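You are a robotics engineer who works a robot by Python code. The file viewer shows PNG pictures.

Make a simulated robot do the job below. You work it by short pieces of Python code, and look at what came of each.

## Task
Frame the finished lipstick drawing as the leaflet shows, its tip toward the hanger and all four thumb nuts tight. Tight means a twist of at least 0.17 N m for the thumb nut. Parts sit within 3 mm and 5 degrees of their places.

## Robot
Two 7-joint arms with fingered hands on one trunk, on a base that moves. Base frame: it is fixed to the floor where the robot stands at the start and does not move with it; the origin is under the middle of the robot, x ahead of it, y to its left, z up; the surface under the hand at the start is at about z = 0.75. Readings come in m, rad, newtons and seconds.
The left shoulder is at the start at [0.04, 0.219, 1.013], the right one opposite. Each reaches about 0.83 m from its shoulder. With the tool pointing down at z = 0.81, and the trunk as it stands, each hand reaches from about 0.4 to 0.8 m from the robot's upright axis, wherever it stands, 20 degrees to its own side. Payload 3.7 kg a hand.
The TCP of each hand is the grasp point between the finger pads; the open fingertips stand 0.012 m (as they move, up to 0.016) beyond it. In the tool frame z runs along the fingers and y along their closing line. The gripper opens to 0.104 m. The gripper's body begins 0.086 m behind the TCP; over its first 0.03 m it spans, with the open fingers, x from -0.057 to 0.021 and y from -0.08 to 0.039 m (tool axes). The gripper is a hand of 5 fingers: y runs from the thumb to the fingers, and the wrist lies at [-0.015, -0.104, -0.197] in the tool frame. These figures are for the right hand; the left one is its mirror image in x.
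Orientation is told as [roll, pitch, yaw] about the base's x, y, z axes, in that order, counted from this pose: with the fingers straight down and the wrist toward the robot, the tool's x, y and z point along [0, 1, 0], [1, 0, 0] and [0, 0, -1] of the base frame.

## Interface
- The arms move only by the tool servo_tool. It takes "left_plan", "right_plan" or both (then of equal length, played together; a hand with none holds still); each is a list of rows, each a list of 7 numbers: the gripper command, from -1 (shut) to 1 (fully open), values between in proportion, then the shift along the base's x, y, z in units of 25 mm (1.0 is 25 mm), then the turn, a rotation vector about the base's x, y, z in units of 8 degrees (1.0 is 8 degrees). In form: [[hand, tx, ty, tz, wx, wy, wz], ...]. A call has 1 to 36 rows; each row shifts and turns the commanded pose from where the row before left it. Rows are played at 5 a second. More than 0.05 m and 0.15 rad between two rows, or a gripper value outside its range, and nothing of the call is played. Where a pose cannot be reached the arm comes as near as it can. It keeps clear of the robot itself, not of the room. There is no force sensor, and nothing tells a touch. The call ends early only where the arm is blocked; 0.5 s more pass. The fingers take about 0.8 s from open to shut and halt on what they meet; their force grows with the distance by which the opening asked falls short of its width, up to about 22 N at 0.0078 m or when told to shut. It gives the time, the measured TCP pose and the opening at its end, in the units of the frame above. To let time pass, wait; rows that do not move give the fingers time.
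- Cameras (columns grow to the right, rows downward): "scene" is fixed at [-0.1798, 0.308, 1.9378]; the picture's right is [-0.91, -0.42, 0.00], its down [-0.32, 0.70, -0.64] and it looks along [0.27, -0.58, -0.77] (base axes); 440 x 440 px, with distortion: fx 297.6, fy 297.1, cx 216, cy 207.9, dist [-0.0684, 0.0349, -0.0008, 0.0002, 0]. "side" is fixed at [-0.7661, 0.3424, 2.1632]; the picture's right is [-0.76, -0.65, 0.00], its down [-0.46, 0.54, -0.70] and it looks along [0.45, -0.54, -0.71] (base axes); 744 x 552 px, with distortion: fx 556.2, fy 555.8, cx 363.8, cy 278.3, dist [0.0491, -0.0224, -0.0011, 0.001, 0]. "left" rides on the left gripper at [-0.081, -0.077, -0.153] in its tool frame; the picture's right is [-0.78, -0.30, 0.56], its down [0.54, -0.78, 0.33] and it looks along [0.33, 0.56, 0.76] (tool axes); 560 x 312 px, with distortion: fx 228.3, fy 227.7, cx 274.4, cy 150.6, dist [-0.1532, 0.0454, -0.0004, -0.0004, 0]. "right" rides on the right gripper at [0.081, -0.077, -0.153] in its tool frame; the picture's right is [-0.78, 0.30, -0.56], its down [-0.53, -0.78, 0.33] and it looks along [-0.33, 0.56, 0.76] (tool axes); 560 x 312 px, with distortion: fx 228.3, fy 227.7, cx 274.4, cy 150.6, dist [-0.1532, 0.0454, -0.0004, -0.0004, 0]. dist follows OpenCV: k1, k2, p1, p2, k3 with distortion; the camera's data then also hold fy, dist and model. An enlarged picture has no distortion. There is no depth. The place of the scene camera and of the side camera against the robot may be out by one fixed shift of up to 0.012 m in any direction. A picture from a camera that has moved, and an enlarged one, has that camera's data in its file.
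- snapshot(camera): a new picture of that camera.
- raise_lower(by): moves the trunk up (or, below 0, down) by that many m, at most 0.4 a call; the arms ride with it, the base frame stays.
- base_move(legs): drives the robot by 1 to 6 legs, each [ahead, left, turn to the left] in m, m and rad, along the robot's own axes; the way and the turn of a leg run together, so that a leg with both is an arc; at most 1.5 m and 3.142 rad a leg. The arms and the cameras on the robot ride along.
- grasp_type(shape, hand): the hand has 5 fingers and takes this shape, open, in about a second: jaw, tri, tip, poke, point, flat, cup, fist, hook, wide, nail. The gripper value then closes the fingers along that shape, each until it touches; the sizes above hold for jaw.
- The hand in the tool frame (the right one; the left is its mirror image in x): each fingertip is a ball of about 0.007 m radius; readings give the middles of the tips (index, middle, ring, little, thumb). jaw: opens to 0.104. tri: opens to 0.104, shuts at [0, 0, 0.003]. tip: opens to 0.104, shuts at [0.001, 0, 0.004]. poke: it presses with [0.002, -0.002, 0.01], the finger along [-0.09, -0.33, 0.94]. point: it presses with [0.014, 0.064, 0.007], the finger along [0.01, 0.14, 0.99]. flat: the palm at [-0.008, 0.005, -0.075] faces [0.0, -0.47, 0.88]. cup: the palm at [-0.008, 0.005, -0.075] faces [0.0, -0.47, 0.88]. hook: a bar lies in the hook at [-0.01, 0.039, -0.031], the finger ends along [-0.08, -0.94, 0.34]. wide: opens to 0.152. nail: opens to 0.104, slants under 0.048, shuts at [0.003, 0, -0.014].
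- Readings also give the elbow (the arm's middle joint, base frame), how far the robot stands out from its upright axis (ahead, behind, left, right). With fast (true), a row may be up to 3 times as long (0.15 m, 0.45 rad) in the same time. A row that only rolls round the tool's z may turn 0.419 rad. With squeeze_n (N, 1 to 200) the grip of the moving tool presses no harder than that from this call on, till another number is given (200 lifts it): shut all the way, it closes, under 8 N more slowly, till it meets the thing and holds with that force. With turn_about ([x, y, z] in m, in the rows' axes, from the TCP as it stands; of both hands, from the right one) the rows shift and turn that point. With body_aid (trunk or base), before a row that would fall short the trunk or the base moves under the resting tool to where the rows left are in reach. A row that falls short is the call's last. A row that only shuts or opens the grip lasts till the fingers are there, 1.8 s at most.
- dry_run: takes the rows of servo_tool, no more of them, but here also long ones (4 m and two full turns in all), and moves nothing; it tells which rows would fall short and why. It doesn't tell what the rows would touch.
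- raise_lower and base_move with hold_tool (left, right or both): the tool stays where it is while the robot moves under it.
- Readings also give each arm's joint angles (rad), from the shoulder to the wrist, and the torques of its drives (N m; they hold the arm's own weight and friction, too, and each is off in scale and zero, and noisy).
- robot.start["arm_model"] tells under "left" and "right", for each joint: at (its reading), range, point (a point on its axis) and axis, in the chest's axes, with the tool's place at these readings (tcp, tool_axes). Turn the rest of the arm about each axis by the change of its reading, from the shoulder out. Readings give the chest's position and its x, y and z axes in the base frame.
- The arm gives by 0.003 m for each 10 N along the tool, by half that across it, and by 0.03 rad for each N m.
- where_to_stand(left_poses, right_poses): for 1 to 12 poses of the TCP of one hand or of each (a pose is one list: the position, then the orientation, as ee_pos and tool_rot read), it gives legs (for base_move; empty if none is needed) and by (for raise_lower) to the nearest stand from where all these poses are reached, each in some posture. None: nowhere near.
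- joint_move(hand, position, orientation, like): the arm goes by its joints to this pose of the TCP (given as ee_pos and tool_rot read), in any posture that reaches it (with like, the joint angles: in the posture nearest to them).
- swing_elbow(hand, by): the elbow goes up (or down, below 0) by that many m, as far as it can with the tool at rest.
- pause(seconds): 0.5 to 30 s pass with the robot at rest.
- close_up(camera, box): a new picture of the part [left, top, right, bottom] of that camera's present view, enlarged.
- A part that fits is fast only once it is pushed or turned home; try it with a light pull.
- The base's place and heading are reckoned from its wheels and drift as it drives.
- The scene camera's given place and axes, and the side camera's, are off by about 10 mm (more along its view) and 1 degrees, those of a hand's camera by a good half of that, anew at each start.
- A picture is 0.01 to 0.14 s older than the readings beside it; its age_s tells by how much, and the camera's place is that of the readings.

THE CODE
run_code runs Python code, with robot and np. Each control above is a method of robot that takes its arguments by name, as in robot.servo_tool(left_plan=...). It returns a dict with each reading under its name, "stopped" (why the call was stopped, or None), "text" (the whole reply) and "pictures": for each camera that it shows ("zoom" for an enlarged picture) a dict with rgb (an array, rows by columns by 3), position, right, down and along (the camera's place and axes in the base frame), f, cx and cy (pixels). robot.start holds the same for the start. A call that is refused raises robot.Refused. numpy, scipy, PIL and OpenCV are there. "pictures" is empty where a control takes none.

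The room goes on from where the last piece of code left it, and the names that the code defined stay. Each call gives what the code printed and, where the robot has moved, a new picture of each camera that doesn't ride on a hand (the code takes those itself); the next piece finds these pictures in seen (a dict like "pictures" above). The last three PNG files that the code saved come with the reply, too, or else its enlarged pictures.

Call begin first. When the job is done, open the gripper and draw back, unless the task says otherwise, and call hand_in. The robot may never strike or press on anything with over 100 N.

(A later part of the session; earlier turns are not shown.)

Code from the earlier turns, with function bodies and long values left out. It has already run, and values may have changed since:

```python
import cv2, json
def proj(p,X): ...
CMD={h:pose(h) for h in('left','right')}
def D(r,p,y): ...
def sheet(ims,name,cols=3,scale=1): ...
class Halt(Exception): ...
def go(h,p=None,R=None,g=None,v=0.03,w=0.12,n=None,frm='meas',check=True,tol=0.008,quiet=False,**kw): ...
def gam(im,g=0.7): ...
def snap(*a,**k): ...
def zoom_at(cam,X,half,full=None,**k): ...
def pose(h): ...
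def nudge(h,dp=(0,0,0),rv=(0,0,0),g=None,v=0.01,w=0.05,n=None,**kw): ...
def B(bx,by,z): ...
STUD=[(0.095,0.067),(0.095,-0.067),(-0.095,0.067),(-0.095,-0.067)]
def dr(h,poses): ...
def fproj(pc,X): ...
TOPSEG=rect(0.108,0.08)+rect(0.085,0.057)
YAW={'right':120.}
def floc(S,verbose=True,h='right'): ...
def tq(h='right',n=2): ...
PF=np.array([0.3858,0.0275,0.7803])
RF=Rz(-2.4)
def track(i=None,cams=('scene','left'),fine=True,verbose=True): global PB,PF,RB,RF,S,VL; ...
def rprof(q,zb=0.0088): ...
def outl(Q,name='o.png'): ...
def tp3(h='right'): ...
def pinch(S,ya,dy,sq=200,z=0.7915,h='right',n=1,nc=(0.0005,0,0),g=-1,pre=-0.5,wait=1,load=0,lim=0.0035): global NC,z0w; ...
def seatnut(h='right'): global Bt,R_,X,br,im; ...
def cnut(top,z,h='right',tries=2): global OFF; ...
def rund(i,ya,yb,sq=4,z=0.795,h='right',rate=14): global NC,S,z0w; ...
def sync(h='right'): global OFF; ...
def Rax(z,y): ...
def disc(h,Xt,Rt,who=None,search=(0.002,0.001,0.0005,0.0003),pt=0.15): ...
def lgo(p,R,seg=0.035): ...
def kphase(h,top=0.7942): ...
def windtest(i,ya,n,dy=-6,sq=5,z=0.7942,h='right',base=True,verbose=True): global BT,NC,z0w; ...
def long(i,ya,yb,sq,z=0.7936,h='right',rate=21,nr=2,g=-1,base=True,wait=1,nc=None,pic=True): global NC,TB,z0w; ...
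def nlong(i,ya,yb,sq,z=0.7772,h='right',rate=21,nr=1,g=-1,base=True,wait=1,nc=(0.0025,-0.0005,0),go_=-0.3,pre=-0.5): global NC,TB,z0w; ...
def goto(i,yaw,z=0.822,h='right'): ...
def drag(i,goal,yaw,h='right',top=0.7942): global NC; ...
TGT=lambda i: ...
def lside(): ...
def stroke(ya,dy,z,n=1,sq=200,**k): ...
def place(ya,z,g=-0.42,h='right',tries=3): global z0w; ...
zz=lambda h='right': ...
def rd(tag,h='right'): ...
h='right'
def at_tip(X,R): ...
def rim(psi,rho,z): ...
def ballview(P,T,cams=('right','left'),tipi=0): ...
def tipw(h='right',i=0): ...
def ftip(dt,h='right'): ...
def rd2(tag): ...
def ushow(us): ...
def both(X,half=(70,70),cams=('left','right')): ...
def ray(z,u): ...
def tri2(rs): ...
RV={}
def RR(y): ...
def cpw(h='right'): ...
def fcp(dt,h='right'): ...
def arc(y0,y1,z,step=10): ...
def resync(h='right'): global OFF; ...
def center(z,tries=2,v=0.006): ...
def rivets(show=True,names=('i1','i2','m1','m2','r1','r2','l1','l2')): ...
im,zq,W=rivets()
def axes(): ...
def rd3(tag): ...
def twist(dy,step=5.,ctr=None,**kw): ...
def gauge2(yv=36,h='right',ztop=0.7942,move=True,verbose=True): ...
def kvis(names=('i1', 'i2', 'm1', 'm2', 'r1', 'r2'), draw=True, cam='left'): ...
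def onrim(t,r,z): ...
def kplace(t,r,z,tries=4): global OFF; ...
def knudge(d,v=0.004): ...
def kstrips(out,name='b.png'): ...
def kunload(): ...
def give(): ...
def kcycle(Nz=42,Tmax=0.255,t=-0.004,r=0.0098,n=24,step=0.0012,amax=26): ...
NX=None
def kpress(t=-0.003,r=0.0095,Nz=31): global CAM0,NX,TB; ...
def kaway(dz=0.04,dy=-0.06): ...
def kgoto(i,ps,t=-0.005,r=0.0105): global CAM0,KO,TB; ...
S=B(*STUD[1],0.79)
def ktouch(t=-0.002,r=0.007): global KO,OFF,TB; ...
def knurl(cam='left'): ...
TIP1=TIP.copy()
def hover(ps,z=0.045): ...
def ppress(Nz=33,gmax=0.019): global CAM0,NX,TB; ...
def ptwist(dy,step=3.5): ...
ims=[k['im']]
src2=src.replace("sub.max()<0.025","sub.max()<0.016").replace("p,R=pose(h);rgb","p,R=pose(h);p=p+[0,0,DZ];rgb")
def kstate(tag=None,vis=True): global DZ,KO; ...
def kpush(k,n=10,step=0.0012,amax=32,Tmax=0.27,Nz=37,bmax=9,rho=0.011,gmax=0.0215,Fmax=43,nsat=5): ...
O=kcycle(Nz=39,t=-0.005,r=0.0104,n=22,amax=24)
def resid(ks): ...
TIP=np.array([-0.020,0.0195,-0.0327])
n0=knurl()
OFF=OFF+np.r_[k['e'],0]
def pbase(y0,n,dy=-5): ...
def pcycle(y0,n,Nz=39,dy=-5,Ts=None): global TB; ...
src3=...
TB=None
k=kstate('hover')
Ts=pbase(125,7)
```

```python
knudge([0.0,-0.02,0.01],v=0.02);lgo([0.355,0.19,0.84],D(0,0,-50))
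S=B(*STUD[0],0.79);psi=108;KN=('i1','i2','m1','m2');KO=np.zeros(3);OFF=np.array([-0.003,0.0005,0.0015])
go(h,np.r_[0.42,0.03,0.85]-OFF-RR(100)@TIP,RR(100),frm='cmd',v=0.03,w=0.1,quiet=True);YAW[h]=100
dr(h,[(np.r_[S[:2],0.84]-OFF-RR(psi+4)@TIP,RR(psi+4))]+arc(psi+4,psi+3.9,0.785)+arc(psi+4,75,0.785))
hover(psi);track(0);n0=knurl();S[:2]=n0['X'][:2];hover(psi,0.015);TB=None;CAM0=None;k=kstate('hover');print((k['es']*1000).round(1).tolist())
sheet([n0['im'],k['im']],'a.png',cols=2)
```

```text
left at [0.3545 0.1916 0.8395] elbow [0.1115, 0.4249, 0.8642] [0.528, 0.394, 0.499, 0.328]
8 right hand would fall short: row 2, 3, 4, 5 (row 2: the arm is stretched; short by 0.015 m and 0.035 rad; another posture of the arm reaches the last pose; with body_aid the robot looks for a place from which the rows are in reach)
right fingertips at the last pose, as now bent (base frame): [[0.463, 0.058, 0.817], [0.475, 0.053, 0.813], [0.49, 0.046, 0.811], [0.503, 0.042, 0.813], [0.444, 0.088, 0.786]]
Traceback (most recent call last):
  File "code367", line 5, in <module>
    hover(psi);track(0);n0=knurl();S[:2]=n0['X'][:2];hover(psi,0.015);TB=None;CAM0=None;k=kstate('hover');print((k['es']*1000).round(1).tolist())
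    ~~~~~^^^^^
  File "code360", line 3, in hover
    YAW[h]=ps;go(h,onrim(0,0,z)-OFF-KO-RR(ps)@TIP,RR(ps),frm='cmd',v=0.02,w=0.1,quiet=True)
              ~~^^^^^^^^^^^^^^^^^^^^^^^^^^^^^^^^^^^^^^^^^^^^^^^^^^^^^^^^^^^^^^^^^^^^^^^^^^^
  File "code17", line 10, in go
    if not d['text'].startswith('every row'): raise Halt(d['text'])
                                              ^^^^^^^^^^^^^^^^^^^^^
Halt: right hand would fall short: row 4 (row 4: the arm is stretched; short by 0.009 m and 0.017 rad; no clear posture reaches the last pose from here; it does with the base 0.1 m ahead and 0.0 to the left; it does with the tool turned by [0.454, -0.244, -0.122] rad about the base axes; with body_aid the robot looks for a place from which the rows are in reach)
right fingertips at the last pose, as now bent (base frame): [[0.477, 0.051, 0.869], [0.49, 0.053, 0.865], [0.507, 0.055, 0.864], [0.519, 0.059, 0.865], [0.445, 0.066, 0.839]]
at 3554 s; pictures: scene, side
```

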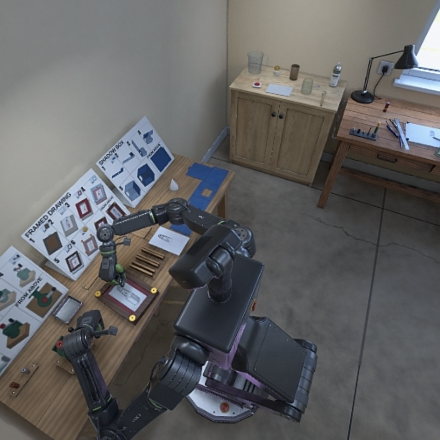

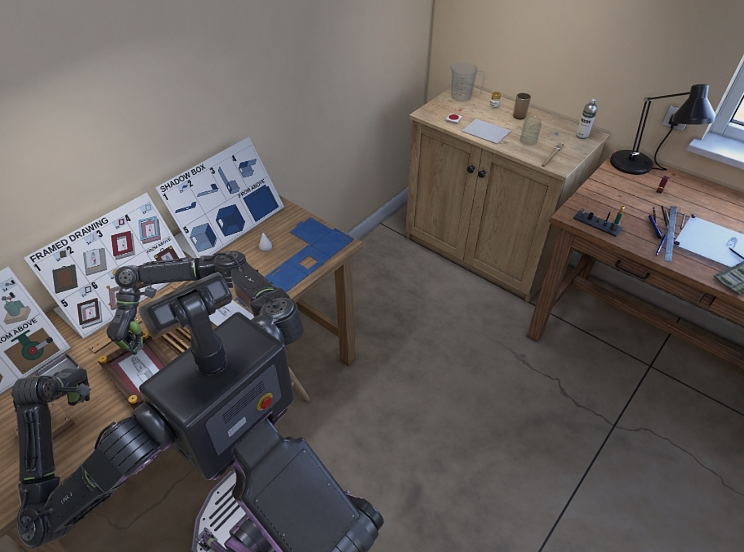

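```python
YAW[h]=100;psi=95
dr(h,[(np.r_[S[:2],0.84]-OFF-RR(psi+4)@TIP,RR(psi+4))]+arc(psi+4,psi+3.9,0.785)+arc(psi+4,65,0.785))
hover(psi);track(0);n0=knurl();S[:2]=n0['X'][:2];hover(psi,0.015);TB=None;CAM0=None;k=kstate('hover');print((k['es']*1000).round(1).tolist())
sheet([n0['im'],k['im']],'a.png',cols=2)
```

```text
8 every row is in reach
right fingertips at the last pose, as now bent (base frame): [[0.46, 0.062, 0.817], [0.471, 0.055, 0.813], [0.485, 0.045, 0.811], [0.496, 0.04, 0.813], [0.446, 0.095, 0.786]]
  track scene 0.87 frame [0.378 0.028] -6.69 moved [ 0.3 -0.1] fine-coarse [ 1.5 -0.2]
hover   cmd t  0.0 r  0.0 z 15.0 | k t  1.2 r  0.4 z15.8 v a  73 | Ft   0.0 Fr   0.0 Fz   0.0 | T 0.000 | view [0. 0.]
[[-2.3, -0.9], [-2.4, -0.5]]
at 3556 s; pictures: scene, side, a.png
```

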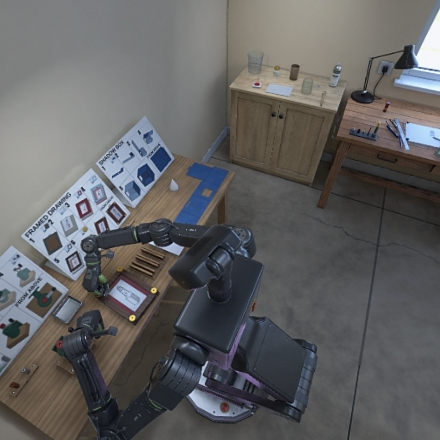

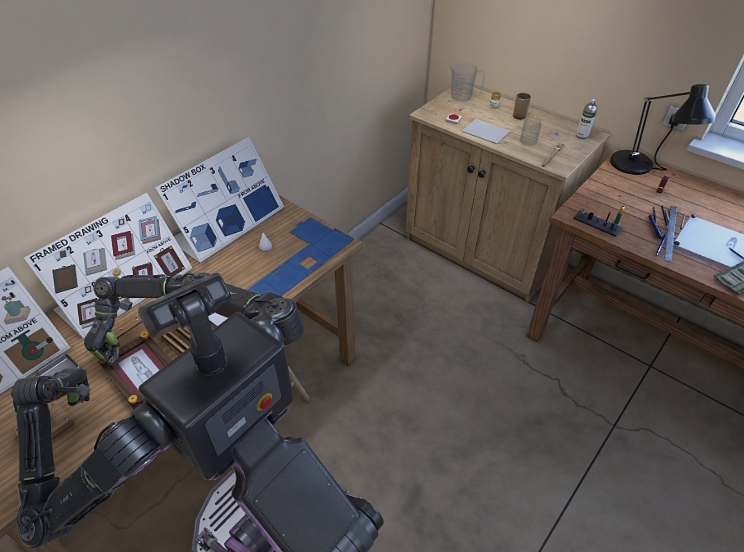

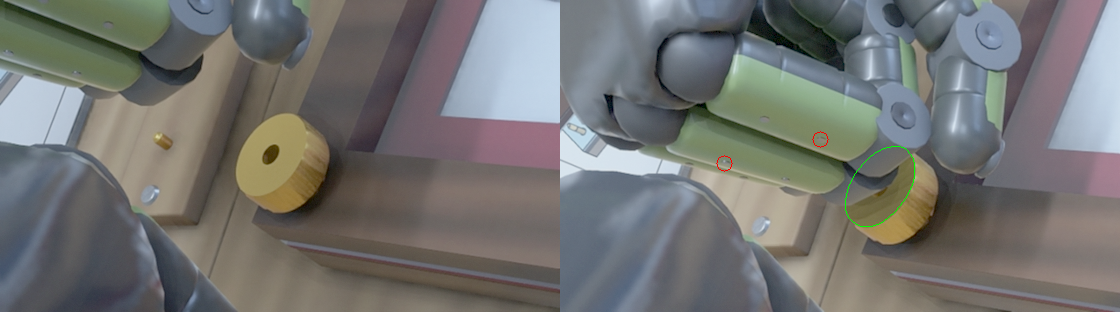

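```python
def cross():
    global OFF
    w=floc(np.r_[S[:2],0.794],False,h);P,T=w['tool'];p,R=pose(h);o=P+T@TIP-(p+R@TIP)
    keep=OFF.copy();OFF=o;k=kvis();OFF=keep
    print('right cam OFF',(o*1000).round(1),'| rivets minus that',(k['es']*1000).round(1).tolist(),'nut-S',((k['X']-S)[:2]*1000).round(1))
    f=w['full'];im=np.ascontiguousarray(gam(f['rgb'],0.55));im=cv2.resize(im,None,fx=2,fy=2)
    for a,b in TOPSEG:
        G=np.array([PF+RF@(a+(b-a)*s) for s in np.linspace(0,1,15)]);u=fproj(f,G)*2
        for v in u: cv2.circle(im,(int(v[0]),int(v[1])),1,(0,255,255),-1)
    return o,im,k
DZ=0;KW=22
o,im,k=cross();ims=[im]
knudge([-0.0,0.0,0.03],v=0.015);o,im,k=cross()
knudge([-0.03,-0.02,0.0],v=0.015);o,im,k=cross();ims.append(im)
sheet(ims,'a.png',cols=1)
```

```text
right cam OFF [-0.8  0.6 -0.1] | rivets minus that [[-4.9, -2.6], [-2.6, -2.0], [-2.5, -1.6]] nut-S [-0.2 -0. ]
Traceback (most recent call last):
  File "code369", line 12, in <module>
    o,im,k=cross();ims=[im]
           ~~~~~^^
  File "code369", line 8, in cross
    G=np.array([PF+RF@(a+(b-a)*s) for s in np.linspace(0,1,15)]);u=fproj(f,G)*2
                          ~^~
TypeError: unsupported operand type(s) for -: 'tuple' and 'tuple'
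at 3556 s; pictures: 13548_zoom.png, 13549_zoom.png, 13550_zoom.png
```

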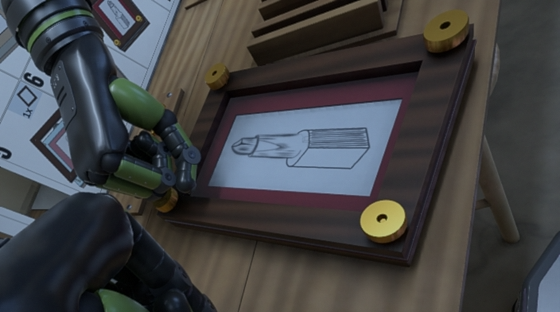

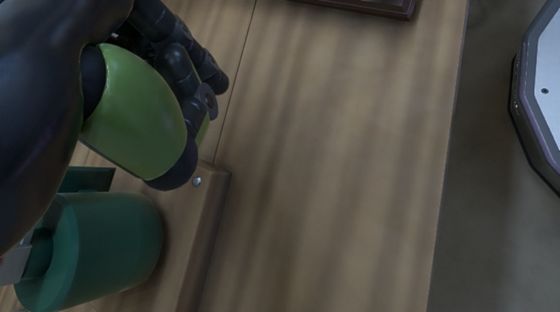

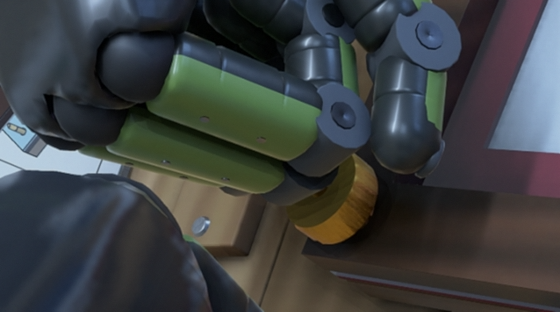

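```python
def cross():
    global OFF
    w=floc(np.r_[S[:2],0.794],False,h);P,T=w['tool'];p,R=pose(h);o=P+T@TIP-(p+R@TIP)
    keep=OFF.copy();OFF=o;k=kvis();OFF=keep
    print('right cam OFF',(o*1000).round(1),'| rivets minus that',(k['es']*1000).round(1).tolist(),'nut-S',((k['X']-S)[:2]*1000).round(1))
    f=w['full'];im=np.ascontiguousarray(gam(f['rgb'],0.55))
    for a,b in TOPSEG:
        a=np.array(a);b=np.array(b);G=np.array([PF+RF@(a+(b-a)*s) for s in np.linspace(0,1,15)]);u=fproj(f,G)
        for v in u:
            if np.abs(v).max()<2000: cv2.circle(im,(int(v[0]),int(v[1])),1,(0,255,255),-1)
    z=k['z'];i2=np.ascontiguousarray(gam(z['rgb'],0.5))
    for t in [(15.4,23.2,-30),(25.3,-1.8,-19.5),(11.2,-1,-37.2)]+[RV[n] for n in('i1','i2','m1','m2')]:
        u=proj(z,(P+T@np.array(t)/1000)[None])[0];cv2.circle(i2,(int(u[0]),int(u[1])),2,(255,0,0),-1)
    return o,[im,i2],k
o,ims,k=cross()
knudge([-0.0,0.0,0.012],v=0.015);knudge([-0.02,0.0,0.0],v=0.015);o,im,k=cross();ims+=im
sheet(ims,'a.png',cols=2,scale=1.5)
```

```text
right cam OFF [-0.8  0.6 -0.1] | rivets minus that [[-4.8, -2.7], [-2.5, -2.1], [-2.5, -1.6]] nut-S [-0.2 -0. ]
right cam OFF [-0.9  2.6  0.7] | rivets minus that [[-4.6, -2.5], [-2.6, -2.0], [-2.6, -1.3]] nut-S [-0.1  0. ]
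at 3558 s; pictures: scene, side, a.png
```

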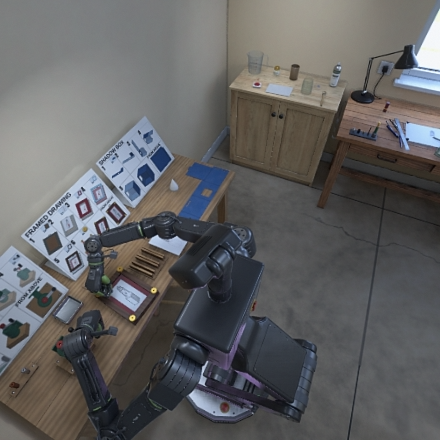

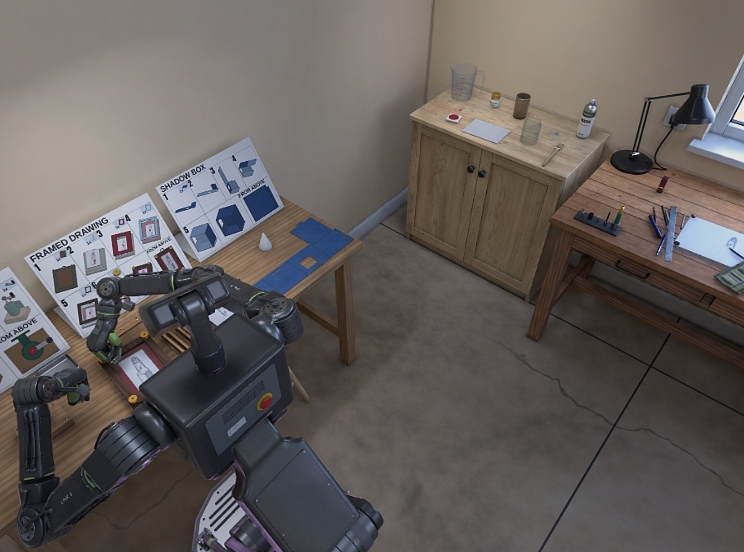

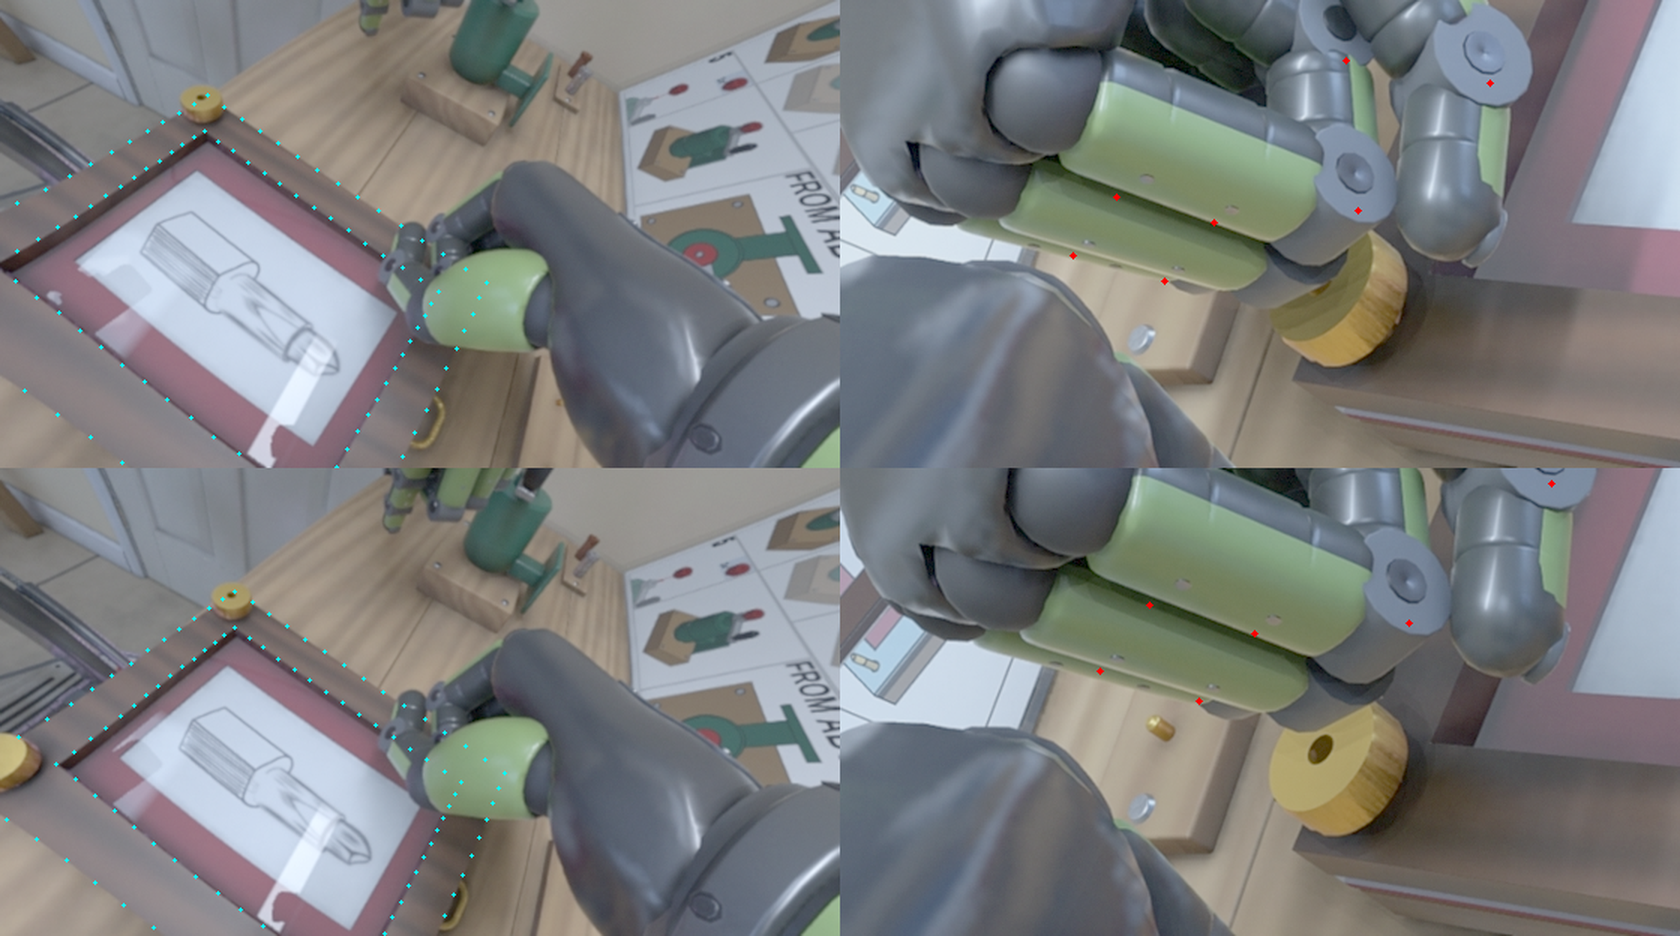

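```python
knudge([0.0,-0.03,0.02],v=0.02)
lgo([0.36,0.18,0.895],D(0,0,-50));dr('left',[([0.43,0.185,0.895],D(0,0,-62)),([0.50,0.195,0.89],D(0,0,-75))])
lgo([0.43,0.185,0.895],D(0,0,-62));lgo([0.505,0.195,0.885],D(0,0,-75))
sheet([gam(snap('left')['rgb'],0.6),gam(snap('right')['rgb'],0.6),zoom_at('scene',np.array([[0.45,0.2,0.85]]),70)['rgb']],'a.png',cols=2)
```

```text
left at [0.3617 0.1813 0.8959] elbow [0.1524, 0.4135, 0.8894] [0.64, 0.393, 0.49, 0.327]
4 every row is in reach
left fingertips at the last pose, as now bent (base frame): [[0.499, 0.192, 0.887], [0.509, 0.198, 0.937], [0.524, 0.205, 0.945], [0.535, 0.21, 0.952], [0.495, 0.193, 0.931]]
left at [0.4304 0.1836 0.8938] elbow [0.1941, 0.3872, 0.9056] [0.639, 0.393, 0.464, 0.327]
left at [0.5022 0.1961 0.886 ] elbow [0.2392, 0.3421, 0.9362] [0.639, 0.393, 0.417, 0.328]
at 3565 s; pictures: scene, side, a.png
```

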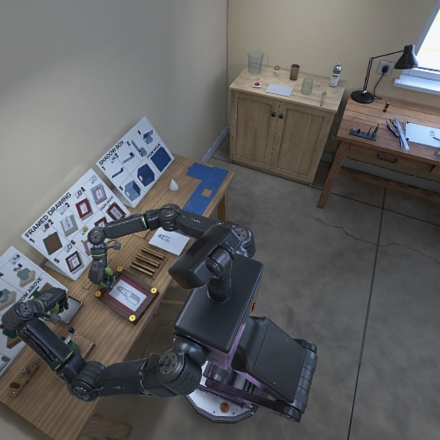

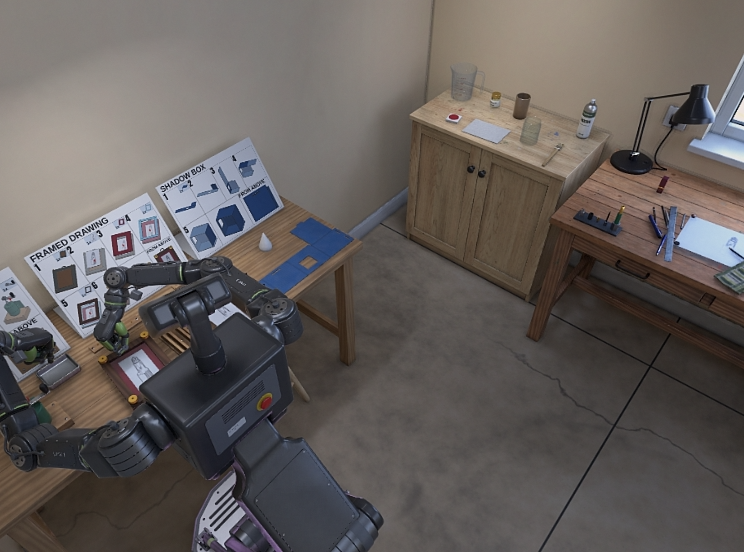

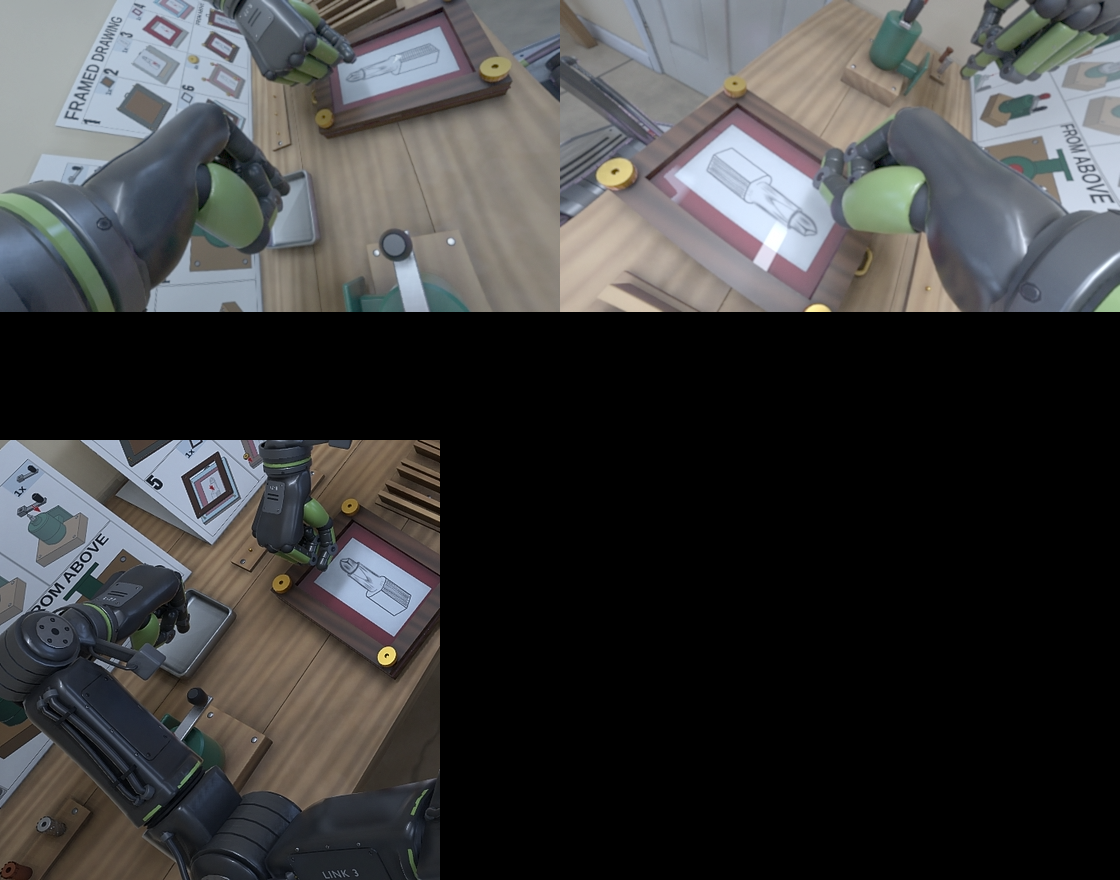

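```python
TIP=TIP1.copy();RO,PI=-2,2;KN=('m1','m2','r1','r2','i2');KW=18;KO=np.zeros(3);OFF=np.array([-0.002,0.0005,0.001]);ZFIX=False
k=kgoto(0,106);S[:2]=k['X'][:2];OFF=OFF+np.r_[k['e'],0];KO=np.zeros(3);KW=13;ZFIX=True;print('OFF',OFF)
ims=[k['im']]
O=kcycle(Nz=38,t=-0.005,r=0.0104,n=22,amax=24);O_FL=O;kstrips(O[1:]);sheet([O[0]['im'],O[1]['im'],O[-2]['im'],O[-1]['im']],'a.png',cols=2)
```

```text
track scene 0.85 frame [0.3779 0.0281] -6.70 moved [-0.1  0. ] fine-coarse [ 1.5 -0.2]
hover   cmd t -5.0 r 10.5 z 15.0 | k t -6.7 r 11.1 z14.9 v a -31 | Ft   0.0 Fr   0.0 Fz   0.0 | T 0.000 | view [0. 0.]
[[0.5, -0.1], [0.7, -0.2], [0.1, 0.1], [0.2, 0.5], [-0.0, -0.2]] [0.1 1.5]
OFF [-0.0018  0.0004  0.001 ]
free    cmd t -4.6 r 10.8 z 10.7 | k t -5.1 r 10.0 z11.9 v a -27 | Ft  -0.1 Fr   0.0 Fz   0.0 | T -0.001 | view [-0. -0.]
down    cmd t -5.3 r 11.1 z -7.3 | k t -4.3 r  9.8 z 6.4 v a -24 | Ft   2.5 Fr  -1.2 Fz -21.3 | T 0.020 | view [0.9 0.9]
p0 g14  cmd t -4.5 r 12.1 z -8.1 | k t -4.1 r  9.3 z 6.6 v a -24 | Ft   2.9 Fr  -0.1 Fz -23.4 | T 0.026 | view [0.6 0.8]
p1 g14  cmd t -3.6 r 13.1 z -8.2 | k t -4.1 r  9.6 z 5.9 v a -23 | Ft   4.6 Fr  -0.7 Fz -25.6 | T 0.041 | view [0.4 1.1]
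p2 g14  cmd t -2.8 r 14.3 z -7.8 | k t -4.1 r 10.1 z 5.9 v a -22 | Ft   4.6 Fr   2.7 Fz -23.0 | T 0.058 | view [0.3 1.4]
p3 g14  cmd t -1.6 r 14.6 z -8.1 | k t -4.5 r  9.6 z 5.9 v a -25 | Ft   6.7 Fr   3.9 Fz -23.6 | T 0.082 | view [0.3 1.4]
p4 g16  cmd t -0.5 r 15.1 z -9.5 | k t -4.1 r  9.8 z 5.9 v a -23 | Ft   8.0 Fr   6.1 Fz -26.5 | T 0.104 | view [0.3 1.5]
p5 g18  cmd t  0.8 r 15.0 z-11.5 | k t -3.1 r 10.0 z 6.8 v a -17 | Ft  10.1 Fr   3.5 Fz -29.4 | T 0.112 | view [0.6 2. ]
p6 g20  cmd t  1.9 r 15.5 z-13.3 | k t -3.1 r  9.7 z 6.8 v a -18 | Ft  10.7 Fr   6.3 Fz -30.8 | T 0.123 | view [0.5 2. ]
p7 g21  cmd t  3.2 r 15.4 z-14.5 | k t -3.3 r 10.0 z 6.8 v a -18 | Ft  14.3 Fr   3.9 Fz -33.4 | T 0.157 | view [0.6 3.1]
p8 g21  cmd t  4.2 r 16.1 z-14.1 | k t -3.7 r  9.9 z 6.8 v a -20 | Ft  16.3 Fr   3.9 Fz -33.3 | T 0.176 | view [0.4 3.3]
p9 g22  cmd t  5.1 r 17.1 z-13.5 | k t -3.7 r 10.1 z 7.0 v a -20 | Ft  17.4 Fr   4.9 Fz -32.7 | T 0.193 | view [-0.3  3.3]
p10 g20 cmd t  6.1 r 17.9 z-12.8 | k t -2.2 r 10.8 z 7.0 v a -11 | Ft  15.7 Fr   5.4 Fz -32.1 | T 0.182 | view [-0.1  3.1]
p11 g21 cmd t  7.4 r 17.6 z-14.0 | k t -0.6 r 11.4 z 7.1 v a  -3 | Ft  13.9 Fr   2.4 Fz -33.0 | T 0.160 | view [-1.2  4.2]
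p12 g21 cmd t  8.6 r 17.1 z-14.3 | k t -0.1 r 11.4 z 7.0 v a  -1 | Ft  14.6 Fr  -0.4 Fz -34.2 | T 0.167 | view [-1.2  4.7]
p13 g22 cmd t  9.8 r 17.2 z-14.3 | k t  1.9 r 11.8 z 7.1 v a   9 | Ft  12.5 Fr   0.9 Fz -33.0 | T 0.140 | view [-1.1  4.3]
p14 g21 cmd t 10.8 r 16.0 z-14.1 | k t  2.2 r 11.2 z 6.7 v a  11 | Ft  13.5 Fr  -0.5 Fz -33.8 | T 0.152 | view [-1.4  4.3]
p15 g21 cmd t 11.9 r 15.2 z-14.6 | k t  3.2 r 11.2 z 6.4 v a  16 | Ft  15.3 Fr  -2.0 Fz -34.1 | T 0.173 | view [-0.9  4.9]
p16 g21 cmd t 12.9 r 14.1 z-15.4 | k t  3.0 r 11.2 z 6.4 v a  15 | Ft  17.1 Fr  -3.9 Fz -37.1 | T 0.200 | view [-1.  5.]
p17 g21 cmd t 13.9 r 13.5 z-15.2 | k t  3.4 r 11.7 z 6.0 v a  16 | Ft  18.0 Fr  -6.9 Fz -36.3 | T 0.219 | view [0.  6.6]
p18 g22 cmd t 15.1 r 13.2 z-15.5 | k t  4.3 r 11.8 z 7.1 v a  20 | Ft  17.4 Fr  -6.2 Fz -37.2 | T 0.211 | view [0.9 7.1]
off     cmd t  8.8 r 11.7 z 13.1 | k t  5.1 r 11.1 z13.8 v a  25 | Ft  -1.0 Fr   0.2 Fz   0.9 | T -0.011 | view [-2.6  3. ]
at 3588 s; pictures: scene, side, b.png, a.png
```

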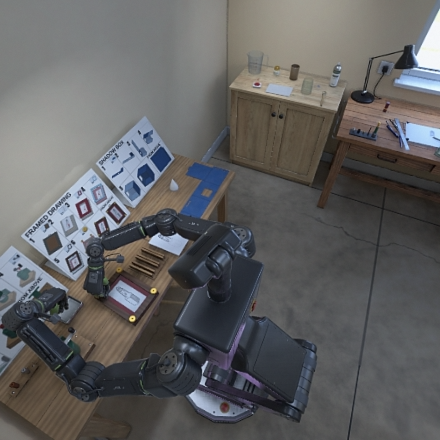

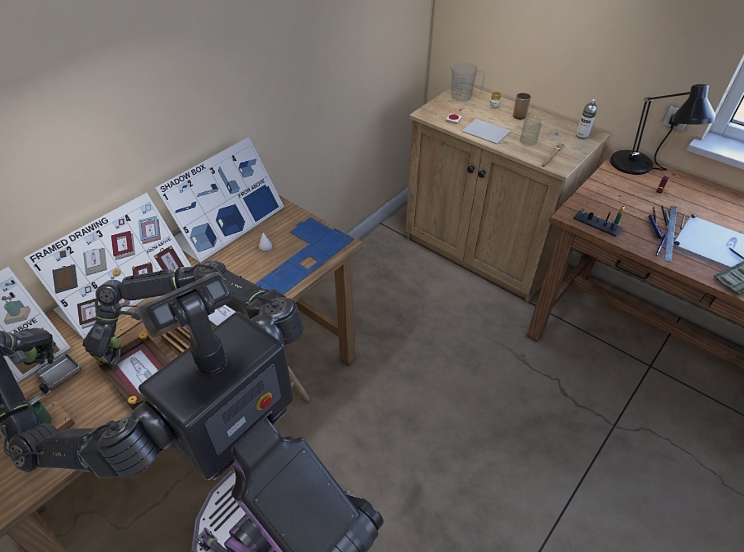

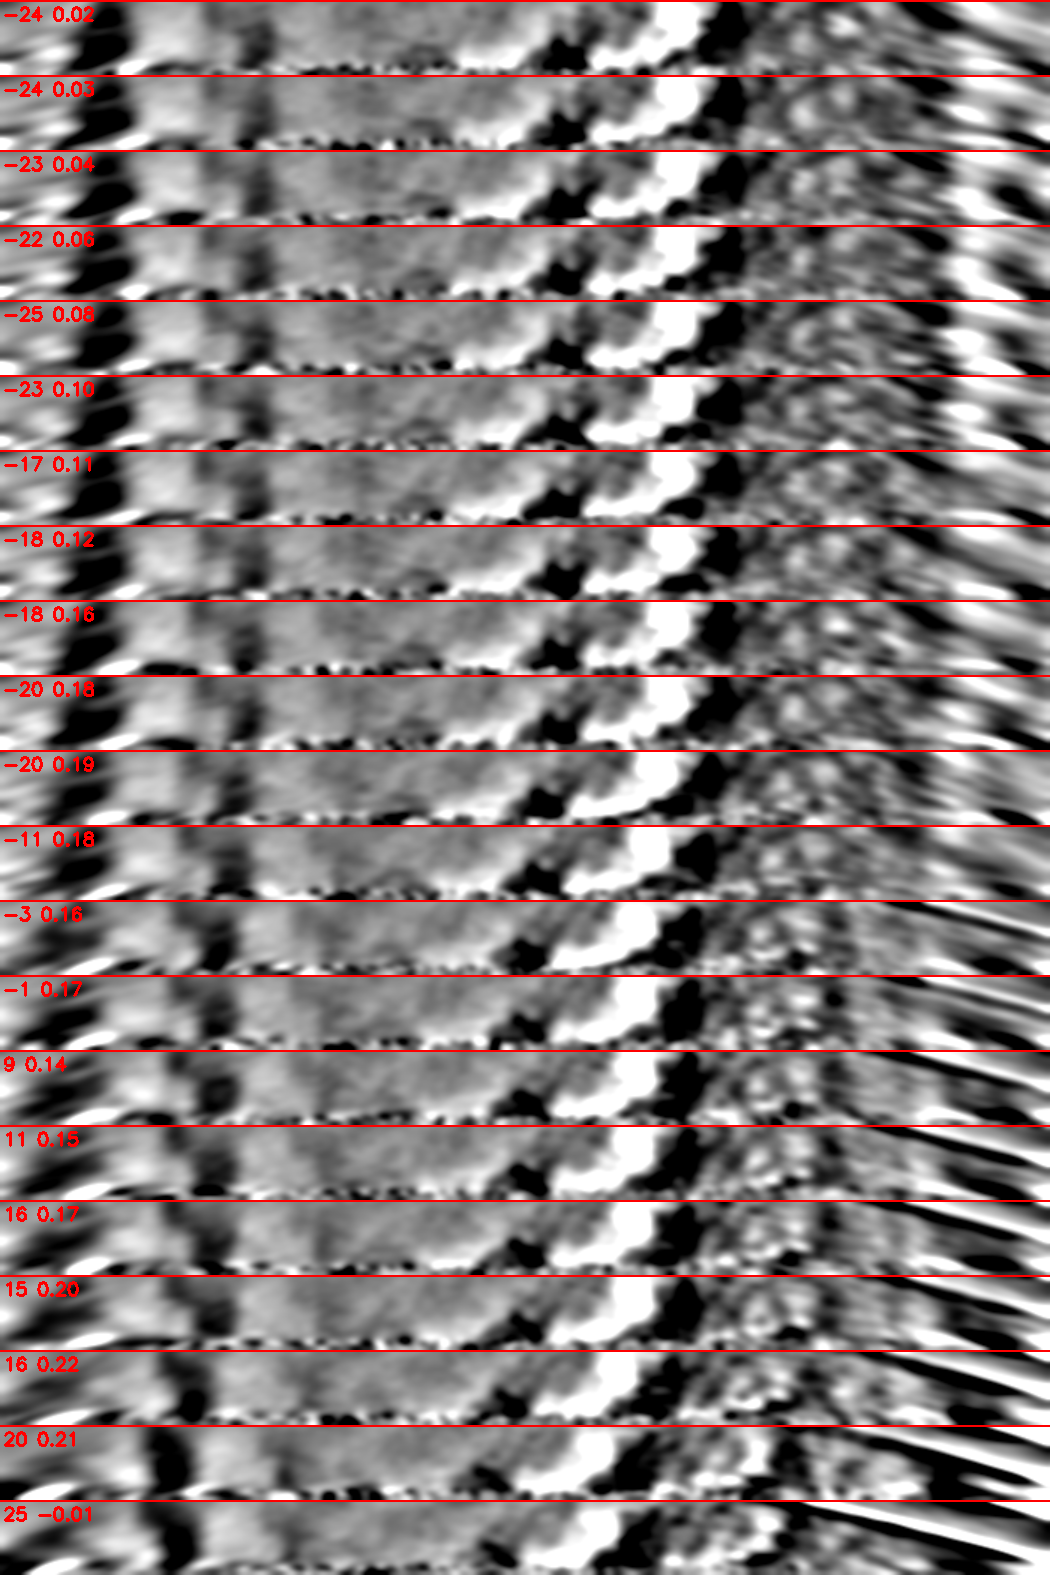

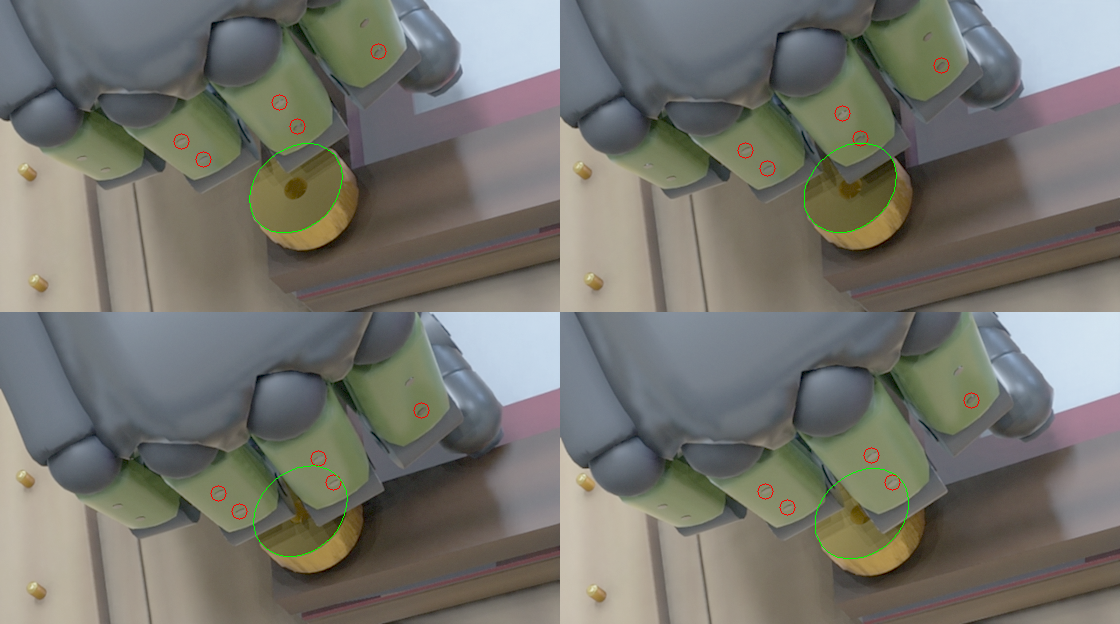

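```python
knudge([0,0,0.03],v=0.015);knudge([-0.0,-0.03,0],v=0.02);track(0)
TIP=np.array([-0.020,0.0195,-0.0327]);RO,PI=18,-2;psi=92;KO=np.zeros(3);ZFIX=False;KW=16;KN=('m1','m2','r1','r2','i2')
hover(psi);n0=knurl();S[:2]=n0['X'][:2];hover(psi,0.015);TB=None;CAM0=None;k=kstate('hover');print((k['es']*1000).round(1).tolist())
OFF=OFF+np.r_[k['e'],0];KO=np.zeros(3)
def ppress(Nz=33,gmax=0.019):
    global TB,CAM0,NX
    TB=None;CAM0=None;go(h,onrim(0,0,0.0135)-OFF-KO-CMD[h][1]@TIP,CMD[h][1],frm='cmd',v=0.01,quiet=True)
    k=kplace(-0.001,0,0.0125);CAM0=k['cam'];NX=k['X'].copy()
    if not k['good'] or np.linalg.norm((NX-S)[:2])>0.004: raise Halt('no good view %s %s'%(k['es'],NX-S))
    nudge(h,(0,0,-0.001),v=0.004,quiet=True);TB=tq(h,3);k=kstate('free')
    for i in range(22):
        F=k['F'];lat=-np.r_[np.clip(F[:2]*0.0002,-0.001,0.001),0]*(F[2]<-4)
        knudge(lat+[0,0,-0.003 if F[2]>-Nz+6 else -0.0012]);k=kstate()
        if k['F'][2]<-Nz or k['K'][2]<0.004 or give()>gmax: break
    return kstate('down g%.0f'%(give()*1000))
def pcycle(y0,n,Nz=39,dy=-5,Ts=None,gmax=0.0245):
    global TB
    if Ts is None: Ts=pbase(y0,n,dy)
    else: hover(y0+4,0.016);twist(-4,step=2)
    out=[]
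    try:
        k=ppress(Nz=Nz-1.5,gmax=gmax);out=[k]
        if np.linalg.norm(k['K'][:2])>0.003: raise Halt('off centre')
        for i in range(n):
            TB=Ts[i+1];k=ptwist(dy,step=2.5);out.append(k);F=k['F']
            if np.linalg.norm(k['K'][:2])>0.004 or np.linalg.norm(F[:2])>12 or k['K'][2]<0.005: break
    except Halt as e: print('halt',str(e)[:150])
    finally: kunload()
    return out,Ts
O,Ts=pcycle(psi,6,Nz=40);knudge([0,0,0.015],v=0.01);hover(psi);n1=knurl()
kstrips([n0]+O+[n1]);sheet([O[0]['im'],O[len(O)//2]['im'],O[-1]['im'],n1['im']],'a.png',cols=2)
```

```text
track scene 0.82 frame [0.3776 0.0316] -5.98 moved [-0.3  3.5] fine-coarse [ 1.3 -0.3]
hover   cmd t  0.0 r  0.0 z 15.0 | k t  0.3 r -0.6 z16.8 v a 153 | Ft   0.0 Fr   0.0 Fz   0.0 | T 0.000 | view [0. 0.]
[[-0.6, 1.2], [-0.4, 1.3], [-0.9, 0.6]]
free    cmd t -0.3 r  1.7 z 11.2 | k t -2.3 r -0.4 z11.5 v a-100 | Ft  -0.2 Fr   0.1 Fz   0.4 | T 0.000 | view [-0.1 -0. ]
down g24 cmd t -3.1 r  6.4 z-18.2 | k t -1.0 r -0.5 z 6.8 v a-115 | Ft   2.6 Fr  -1.2 Fz -39.9 | T -0.003 | view [2.3 1.1]
tw g26  cmd t -3.3 r  6.5 z-18.2 | k t -1.5 r -2.6 z 8.0 - a-149 | Ft   0.0 Fr   2.5 Fz -37.9 | T 0.004 | view [1.9 0.9]
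tw g24  cmd t -3.6 r  6.6 z-18.2 | k t -1.6 r -0.2 z 6.6 v a -98 | Ft   0.9 Fr   3.2 Fz -35.3 | T 0.005 | view [2.1 0.6]
tw g25  cmd t -3.6 r  6.8 z-18.2 | k t  0.0 r  0.2 z 7.2 v a   2 | Ft  -2.6 Fr   4.5 Fz -33.8 | T -0.001 | view [1.9 0.4]
tw g25  cmd t -3.7 r  6.9 z-18.2 | k t  1.5 r  0.1 z 7.2 v a  86 | Ft  -3.8 Fr   3.9 Fz -33.3 | T -0.006 | view [1.5 0.1]
tw g25  cmd t -3.8 r  7.0 z-18.2 | k t  1.9 r -0.3 z 6.5 v a  99 | Ft  -3.4 Fr   4.0 Fz -32.2 | T -0.007 | view [1.1 0.2]
tw g25  cmd t -4.0 r  7.1 z-18.2 | k t  2.7 r -0.5 z 6.0 - a  99 | Ft  -4.4 Fr   5.0 Fz -31.5 | T -0.012 | view [0.8 0.2]
at 3624 s; pictures: scene, side, b.png, a.png
```

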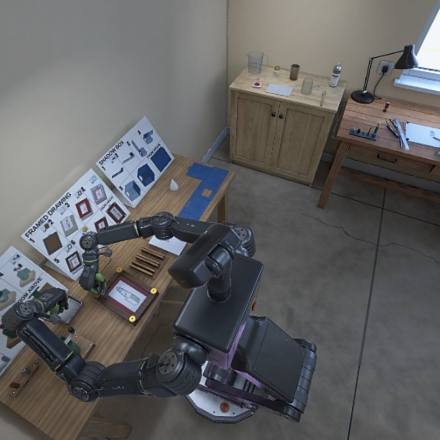

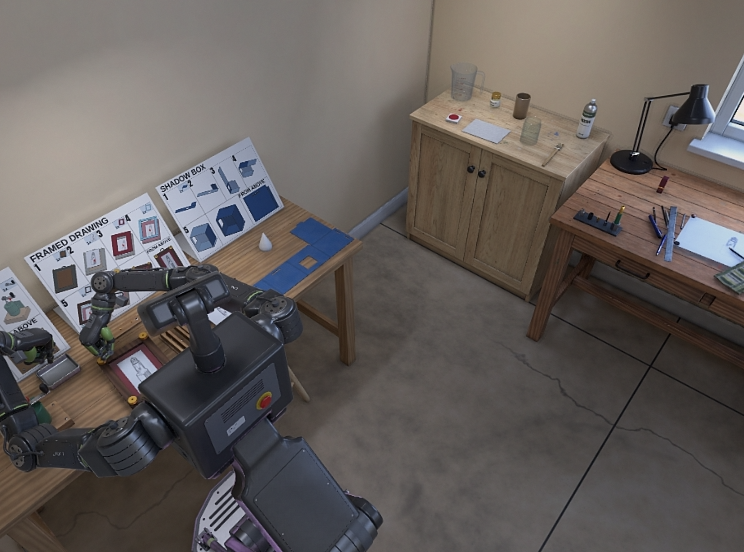

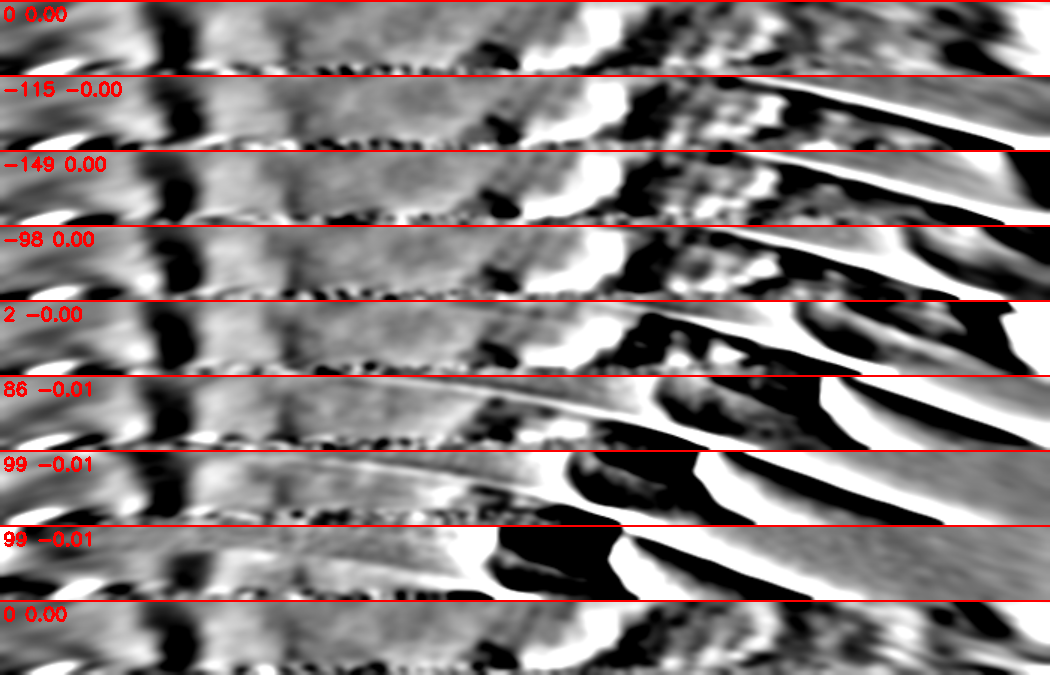

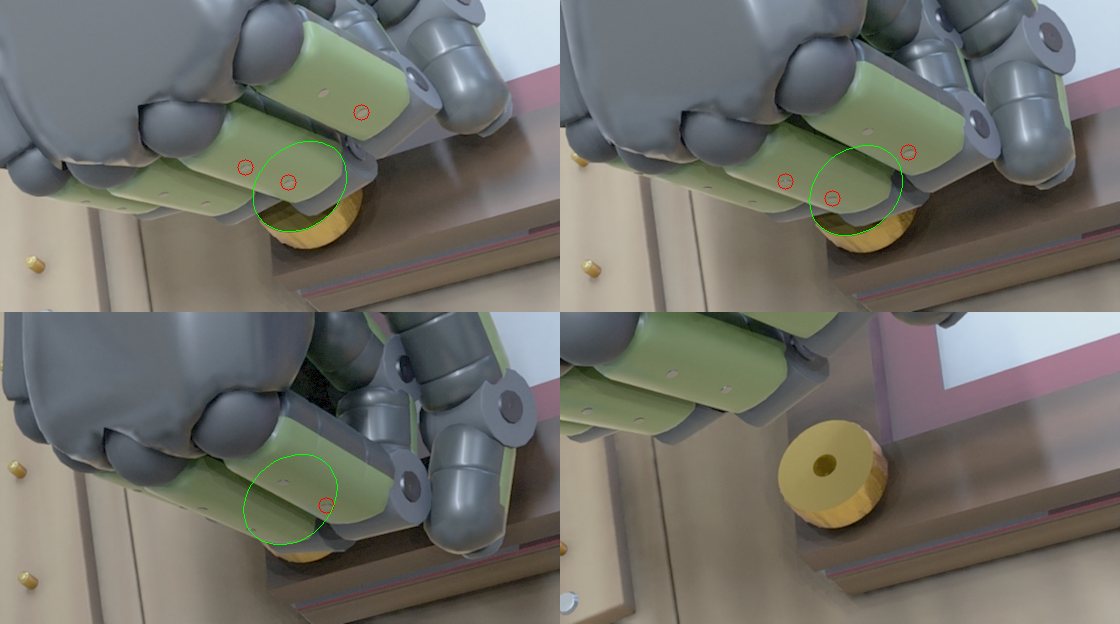

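```python
def pcycle(y0,n,Nz=41,dy=-5,Ts=None,gmax=0.030):
    global TB
    if Ts is None: Ts=pbase(y0,n,dy)
    else: hover(y0+4,0.016);twist(-4,step=2)
    out=[]
    try:
        k=ppress(Nz=Nz-2.5,gmax=gmax);out=[k];Fs=k['F'].copy()
        if np.linalg.norm(k['K'][:2])>0.003: raise Halt('off centre')
        for i in range(n):
            TB=Ts[i+1];k=ptwist(dy,step=2.5);out.append(k);F=k['F']
            if np.linalg.norm(k['K'][:2])>0.0045 or np.linalg.norm(F[:2])>12 or k['K'][2]<0.005: break
            Nt=np.sqrt(Nz**2-F[:2]@F[:2]);dz=np.clip((-F[2]-Nt)*0.0005,-0.002,0.0015);et,er=axes();lat=np.clip(-(k['K'][:2]+0.0005*et[:2])*0.5,-0.001,0.001)
            if i<n-1 and (dz>0 or give()<gmax): knudge(np.r_[lat,dz])
    except Halt as e: print('halt',str(e)[:150])
    finally: kunload()
    return out,Ts
RO,PI=17,-2;n0=n1
O,Ts=pcycle(psi,6,Nz=41);knudge([0,0,0.015],v=0.01);hover(psi);n1=knurl()
kstrips([n0]+O+[n1]);sheet([O[0]['im'],O[len(O)//2]['im'],O[-1]['im'],n1['im']],'a.png',cols=2)
```

```text
free    cmd t -0.2 r  2.8 z 11.0 | k t -0.6 r  1.0 z12.9 v a -31 | Ft   0.1 Fr   0.1 Fz   0.0 | T 0.000 | view [ 0. -0.]
down g25 cmd t -3.7 r  7.6 z-17.8 | k t  2.0 r  0.8 z 6.1 - a  70 | Ft   2.2 Fr  -1.8 Fz -40.9 | T 0.005 | view [2.9 1.1]
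tw g25  cmd t -3.8 r  7.6 z-17.8 | k t -0.9 r  0.9 z 7.4 v a -45 | Ft   2.6 Fr   0.5 Fz -37.2 | T 0.003 | view [2.5 1. ]
tw g27  cmd t -3.8 r  7.3 z-19.7 | k t -0.5 r  1.5 z 7.6 v a -18 | Ft   1.6 Fr   1.2 Fz -39.8 | T 0.003 | view [2.7 1.5]
tw g27  cmd t -3.9 r  6.7 z-20.3 | k t -0.1 r  1.8 z 7.9 v a  -3 | Ft   2.2 Fr   0.2 Fz -37.8 | T 0.004 | view [3.  1.6]
tw g28  cmd t -4.1 r  5.9 z-21.8 | k t -0.8 r  1.2 z 6.6 v a -32 | Ft   6.0 Fr  -1.5 Fz -42.0 | T 0.006 | view [3.6 2.2]
tw g27  cmd t -4.1 r  5.4 z-21.1 | k t -0.3 r  1.1 z 7.0 v a -15 | Ft   6.9 Fr  -1.4 Fz -41.4 | T 0.007 | view [4.  2.4]
tw g26  cmd t -4.3 r  4.9 z-20.6 | k t -0.7 r  2.2 z 6.6 - a -17 | Ft   5.2 Fr  -2.0 Fz -38.9 | T 0.010 | view [3.6 1.9]
at 3660 s; pictures: scene, side, b.png, a.png
```

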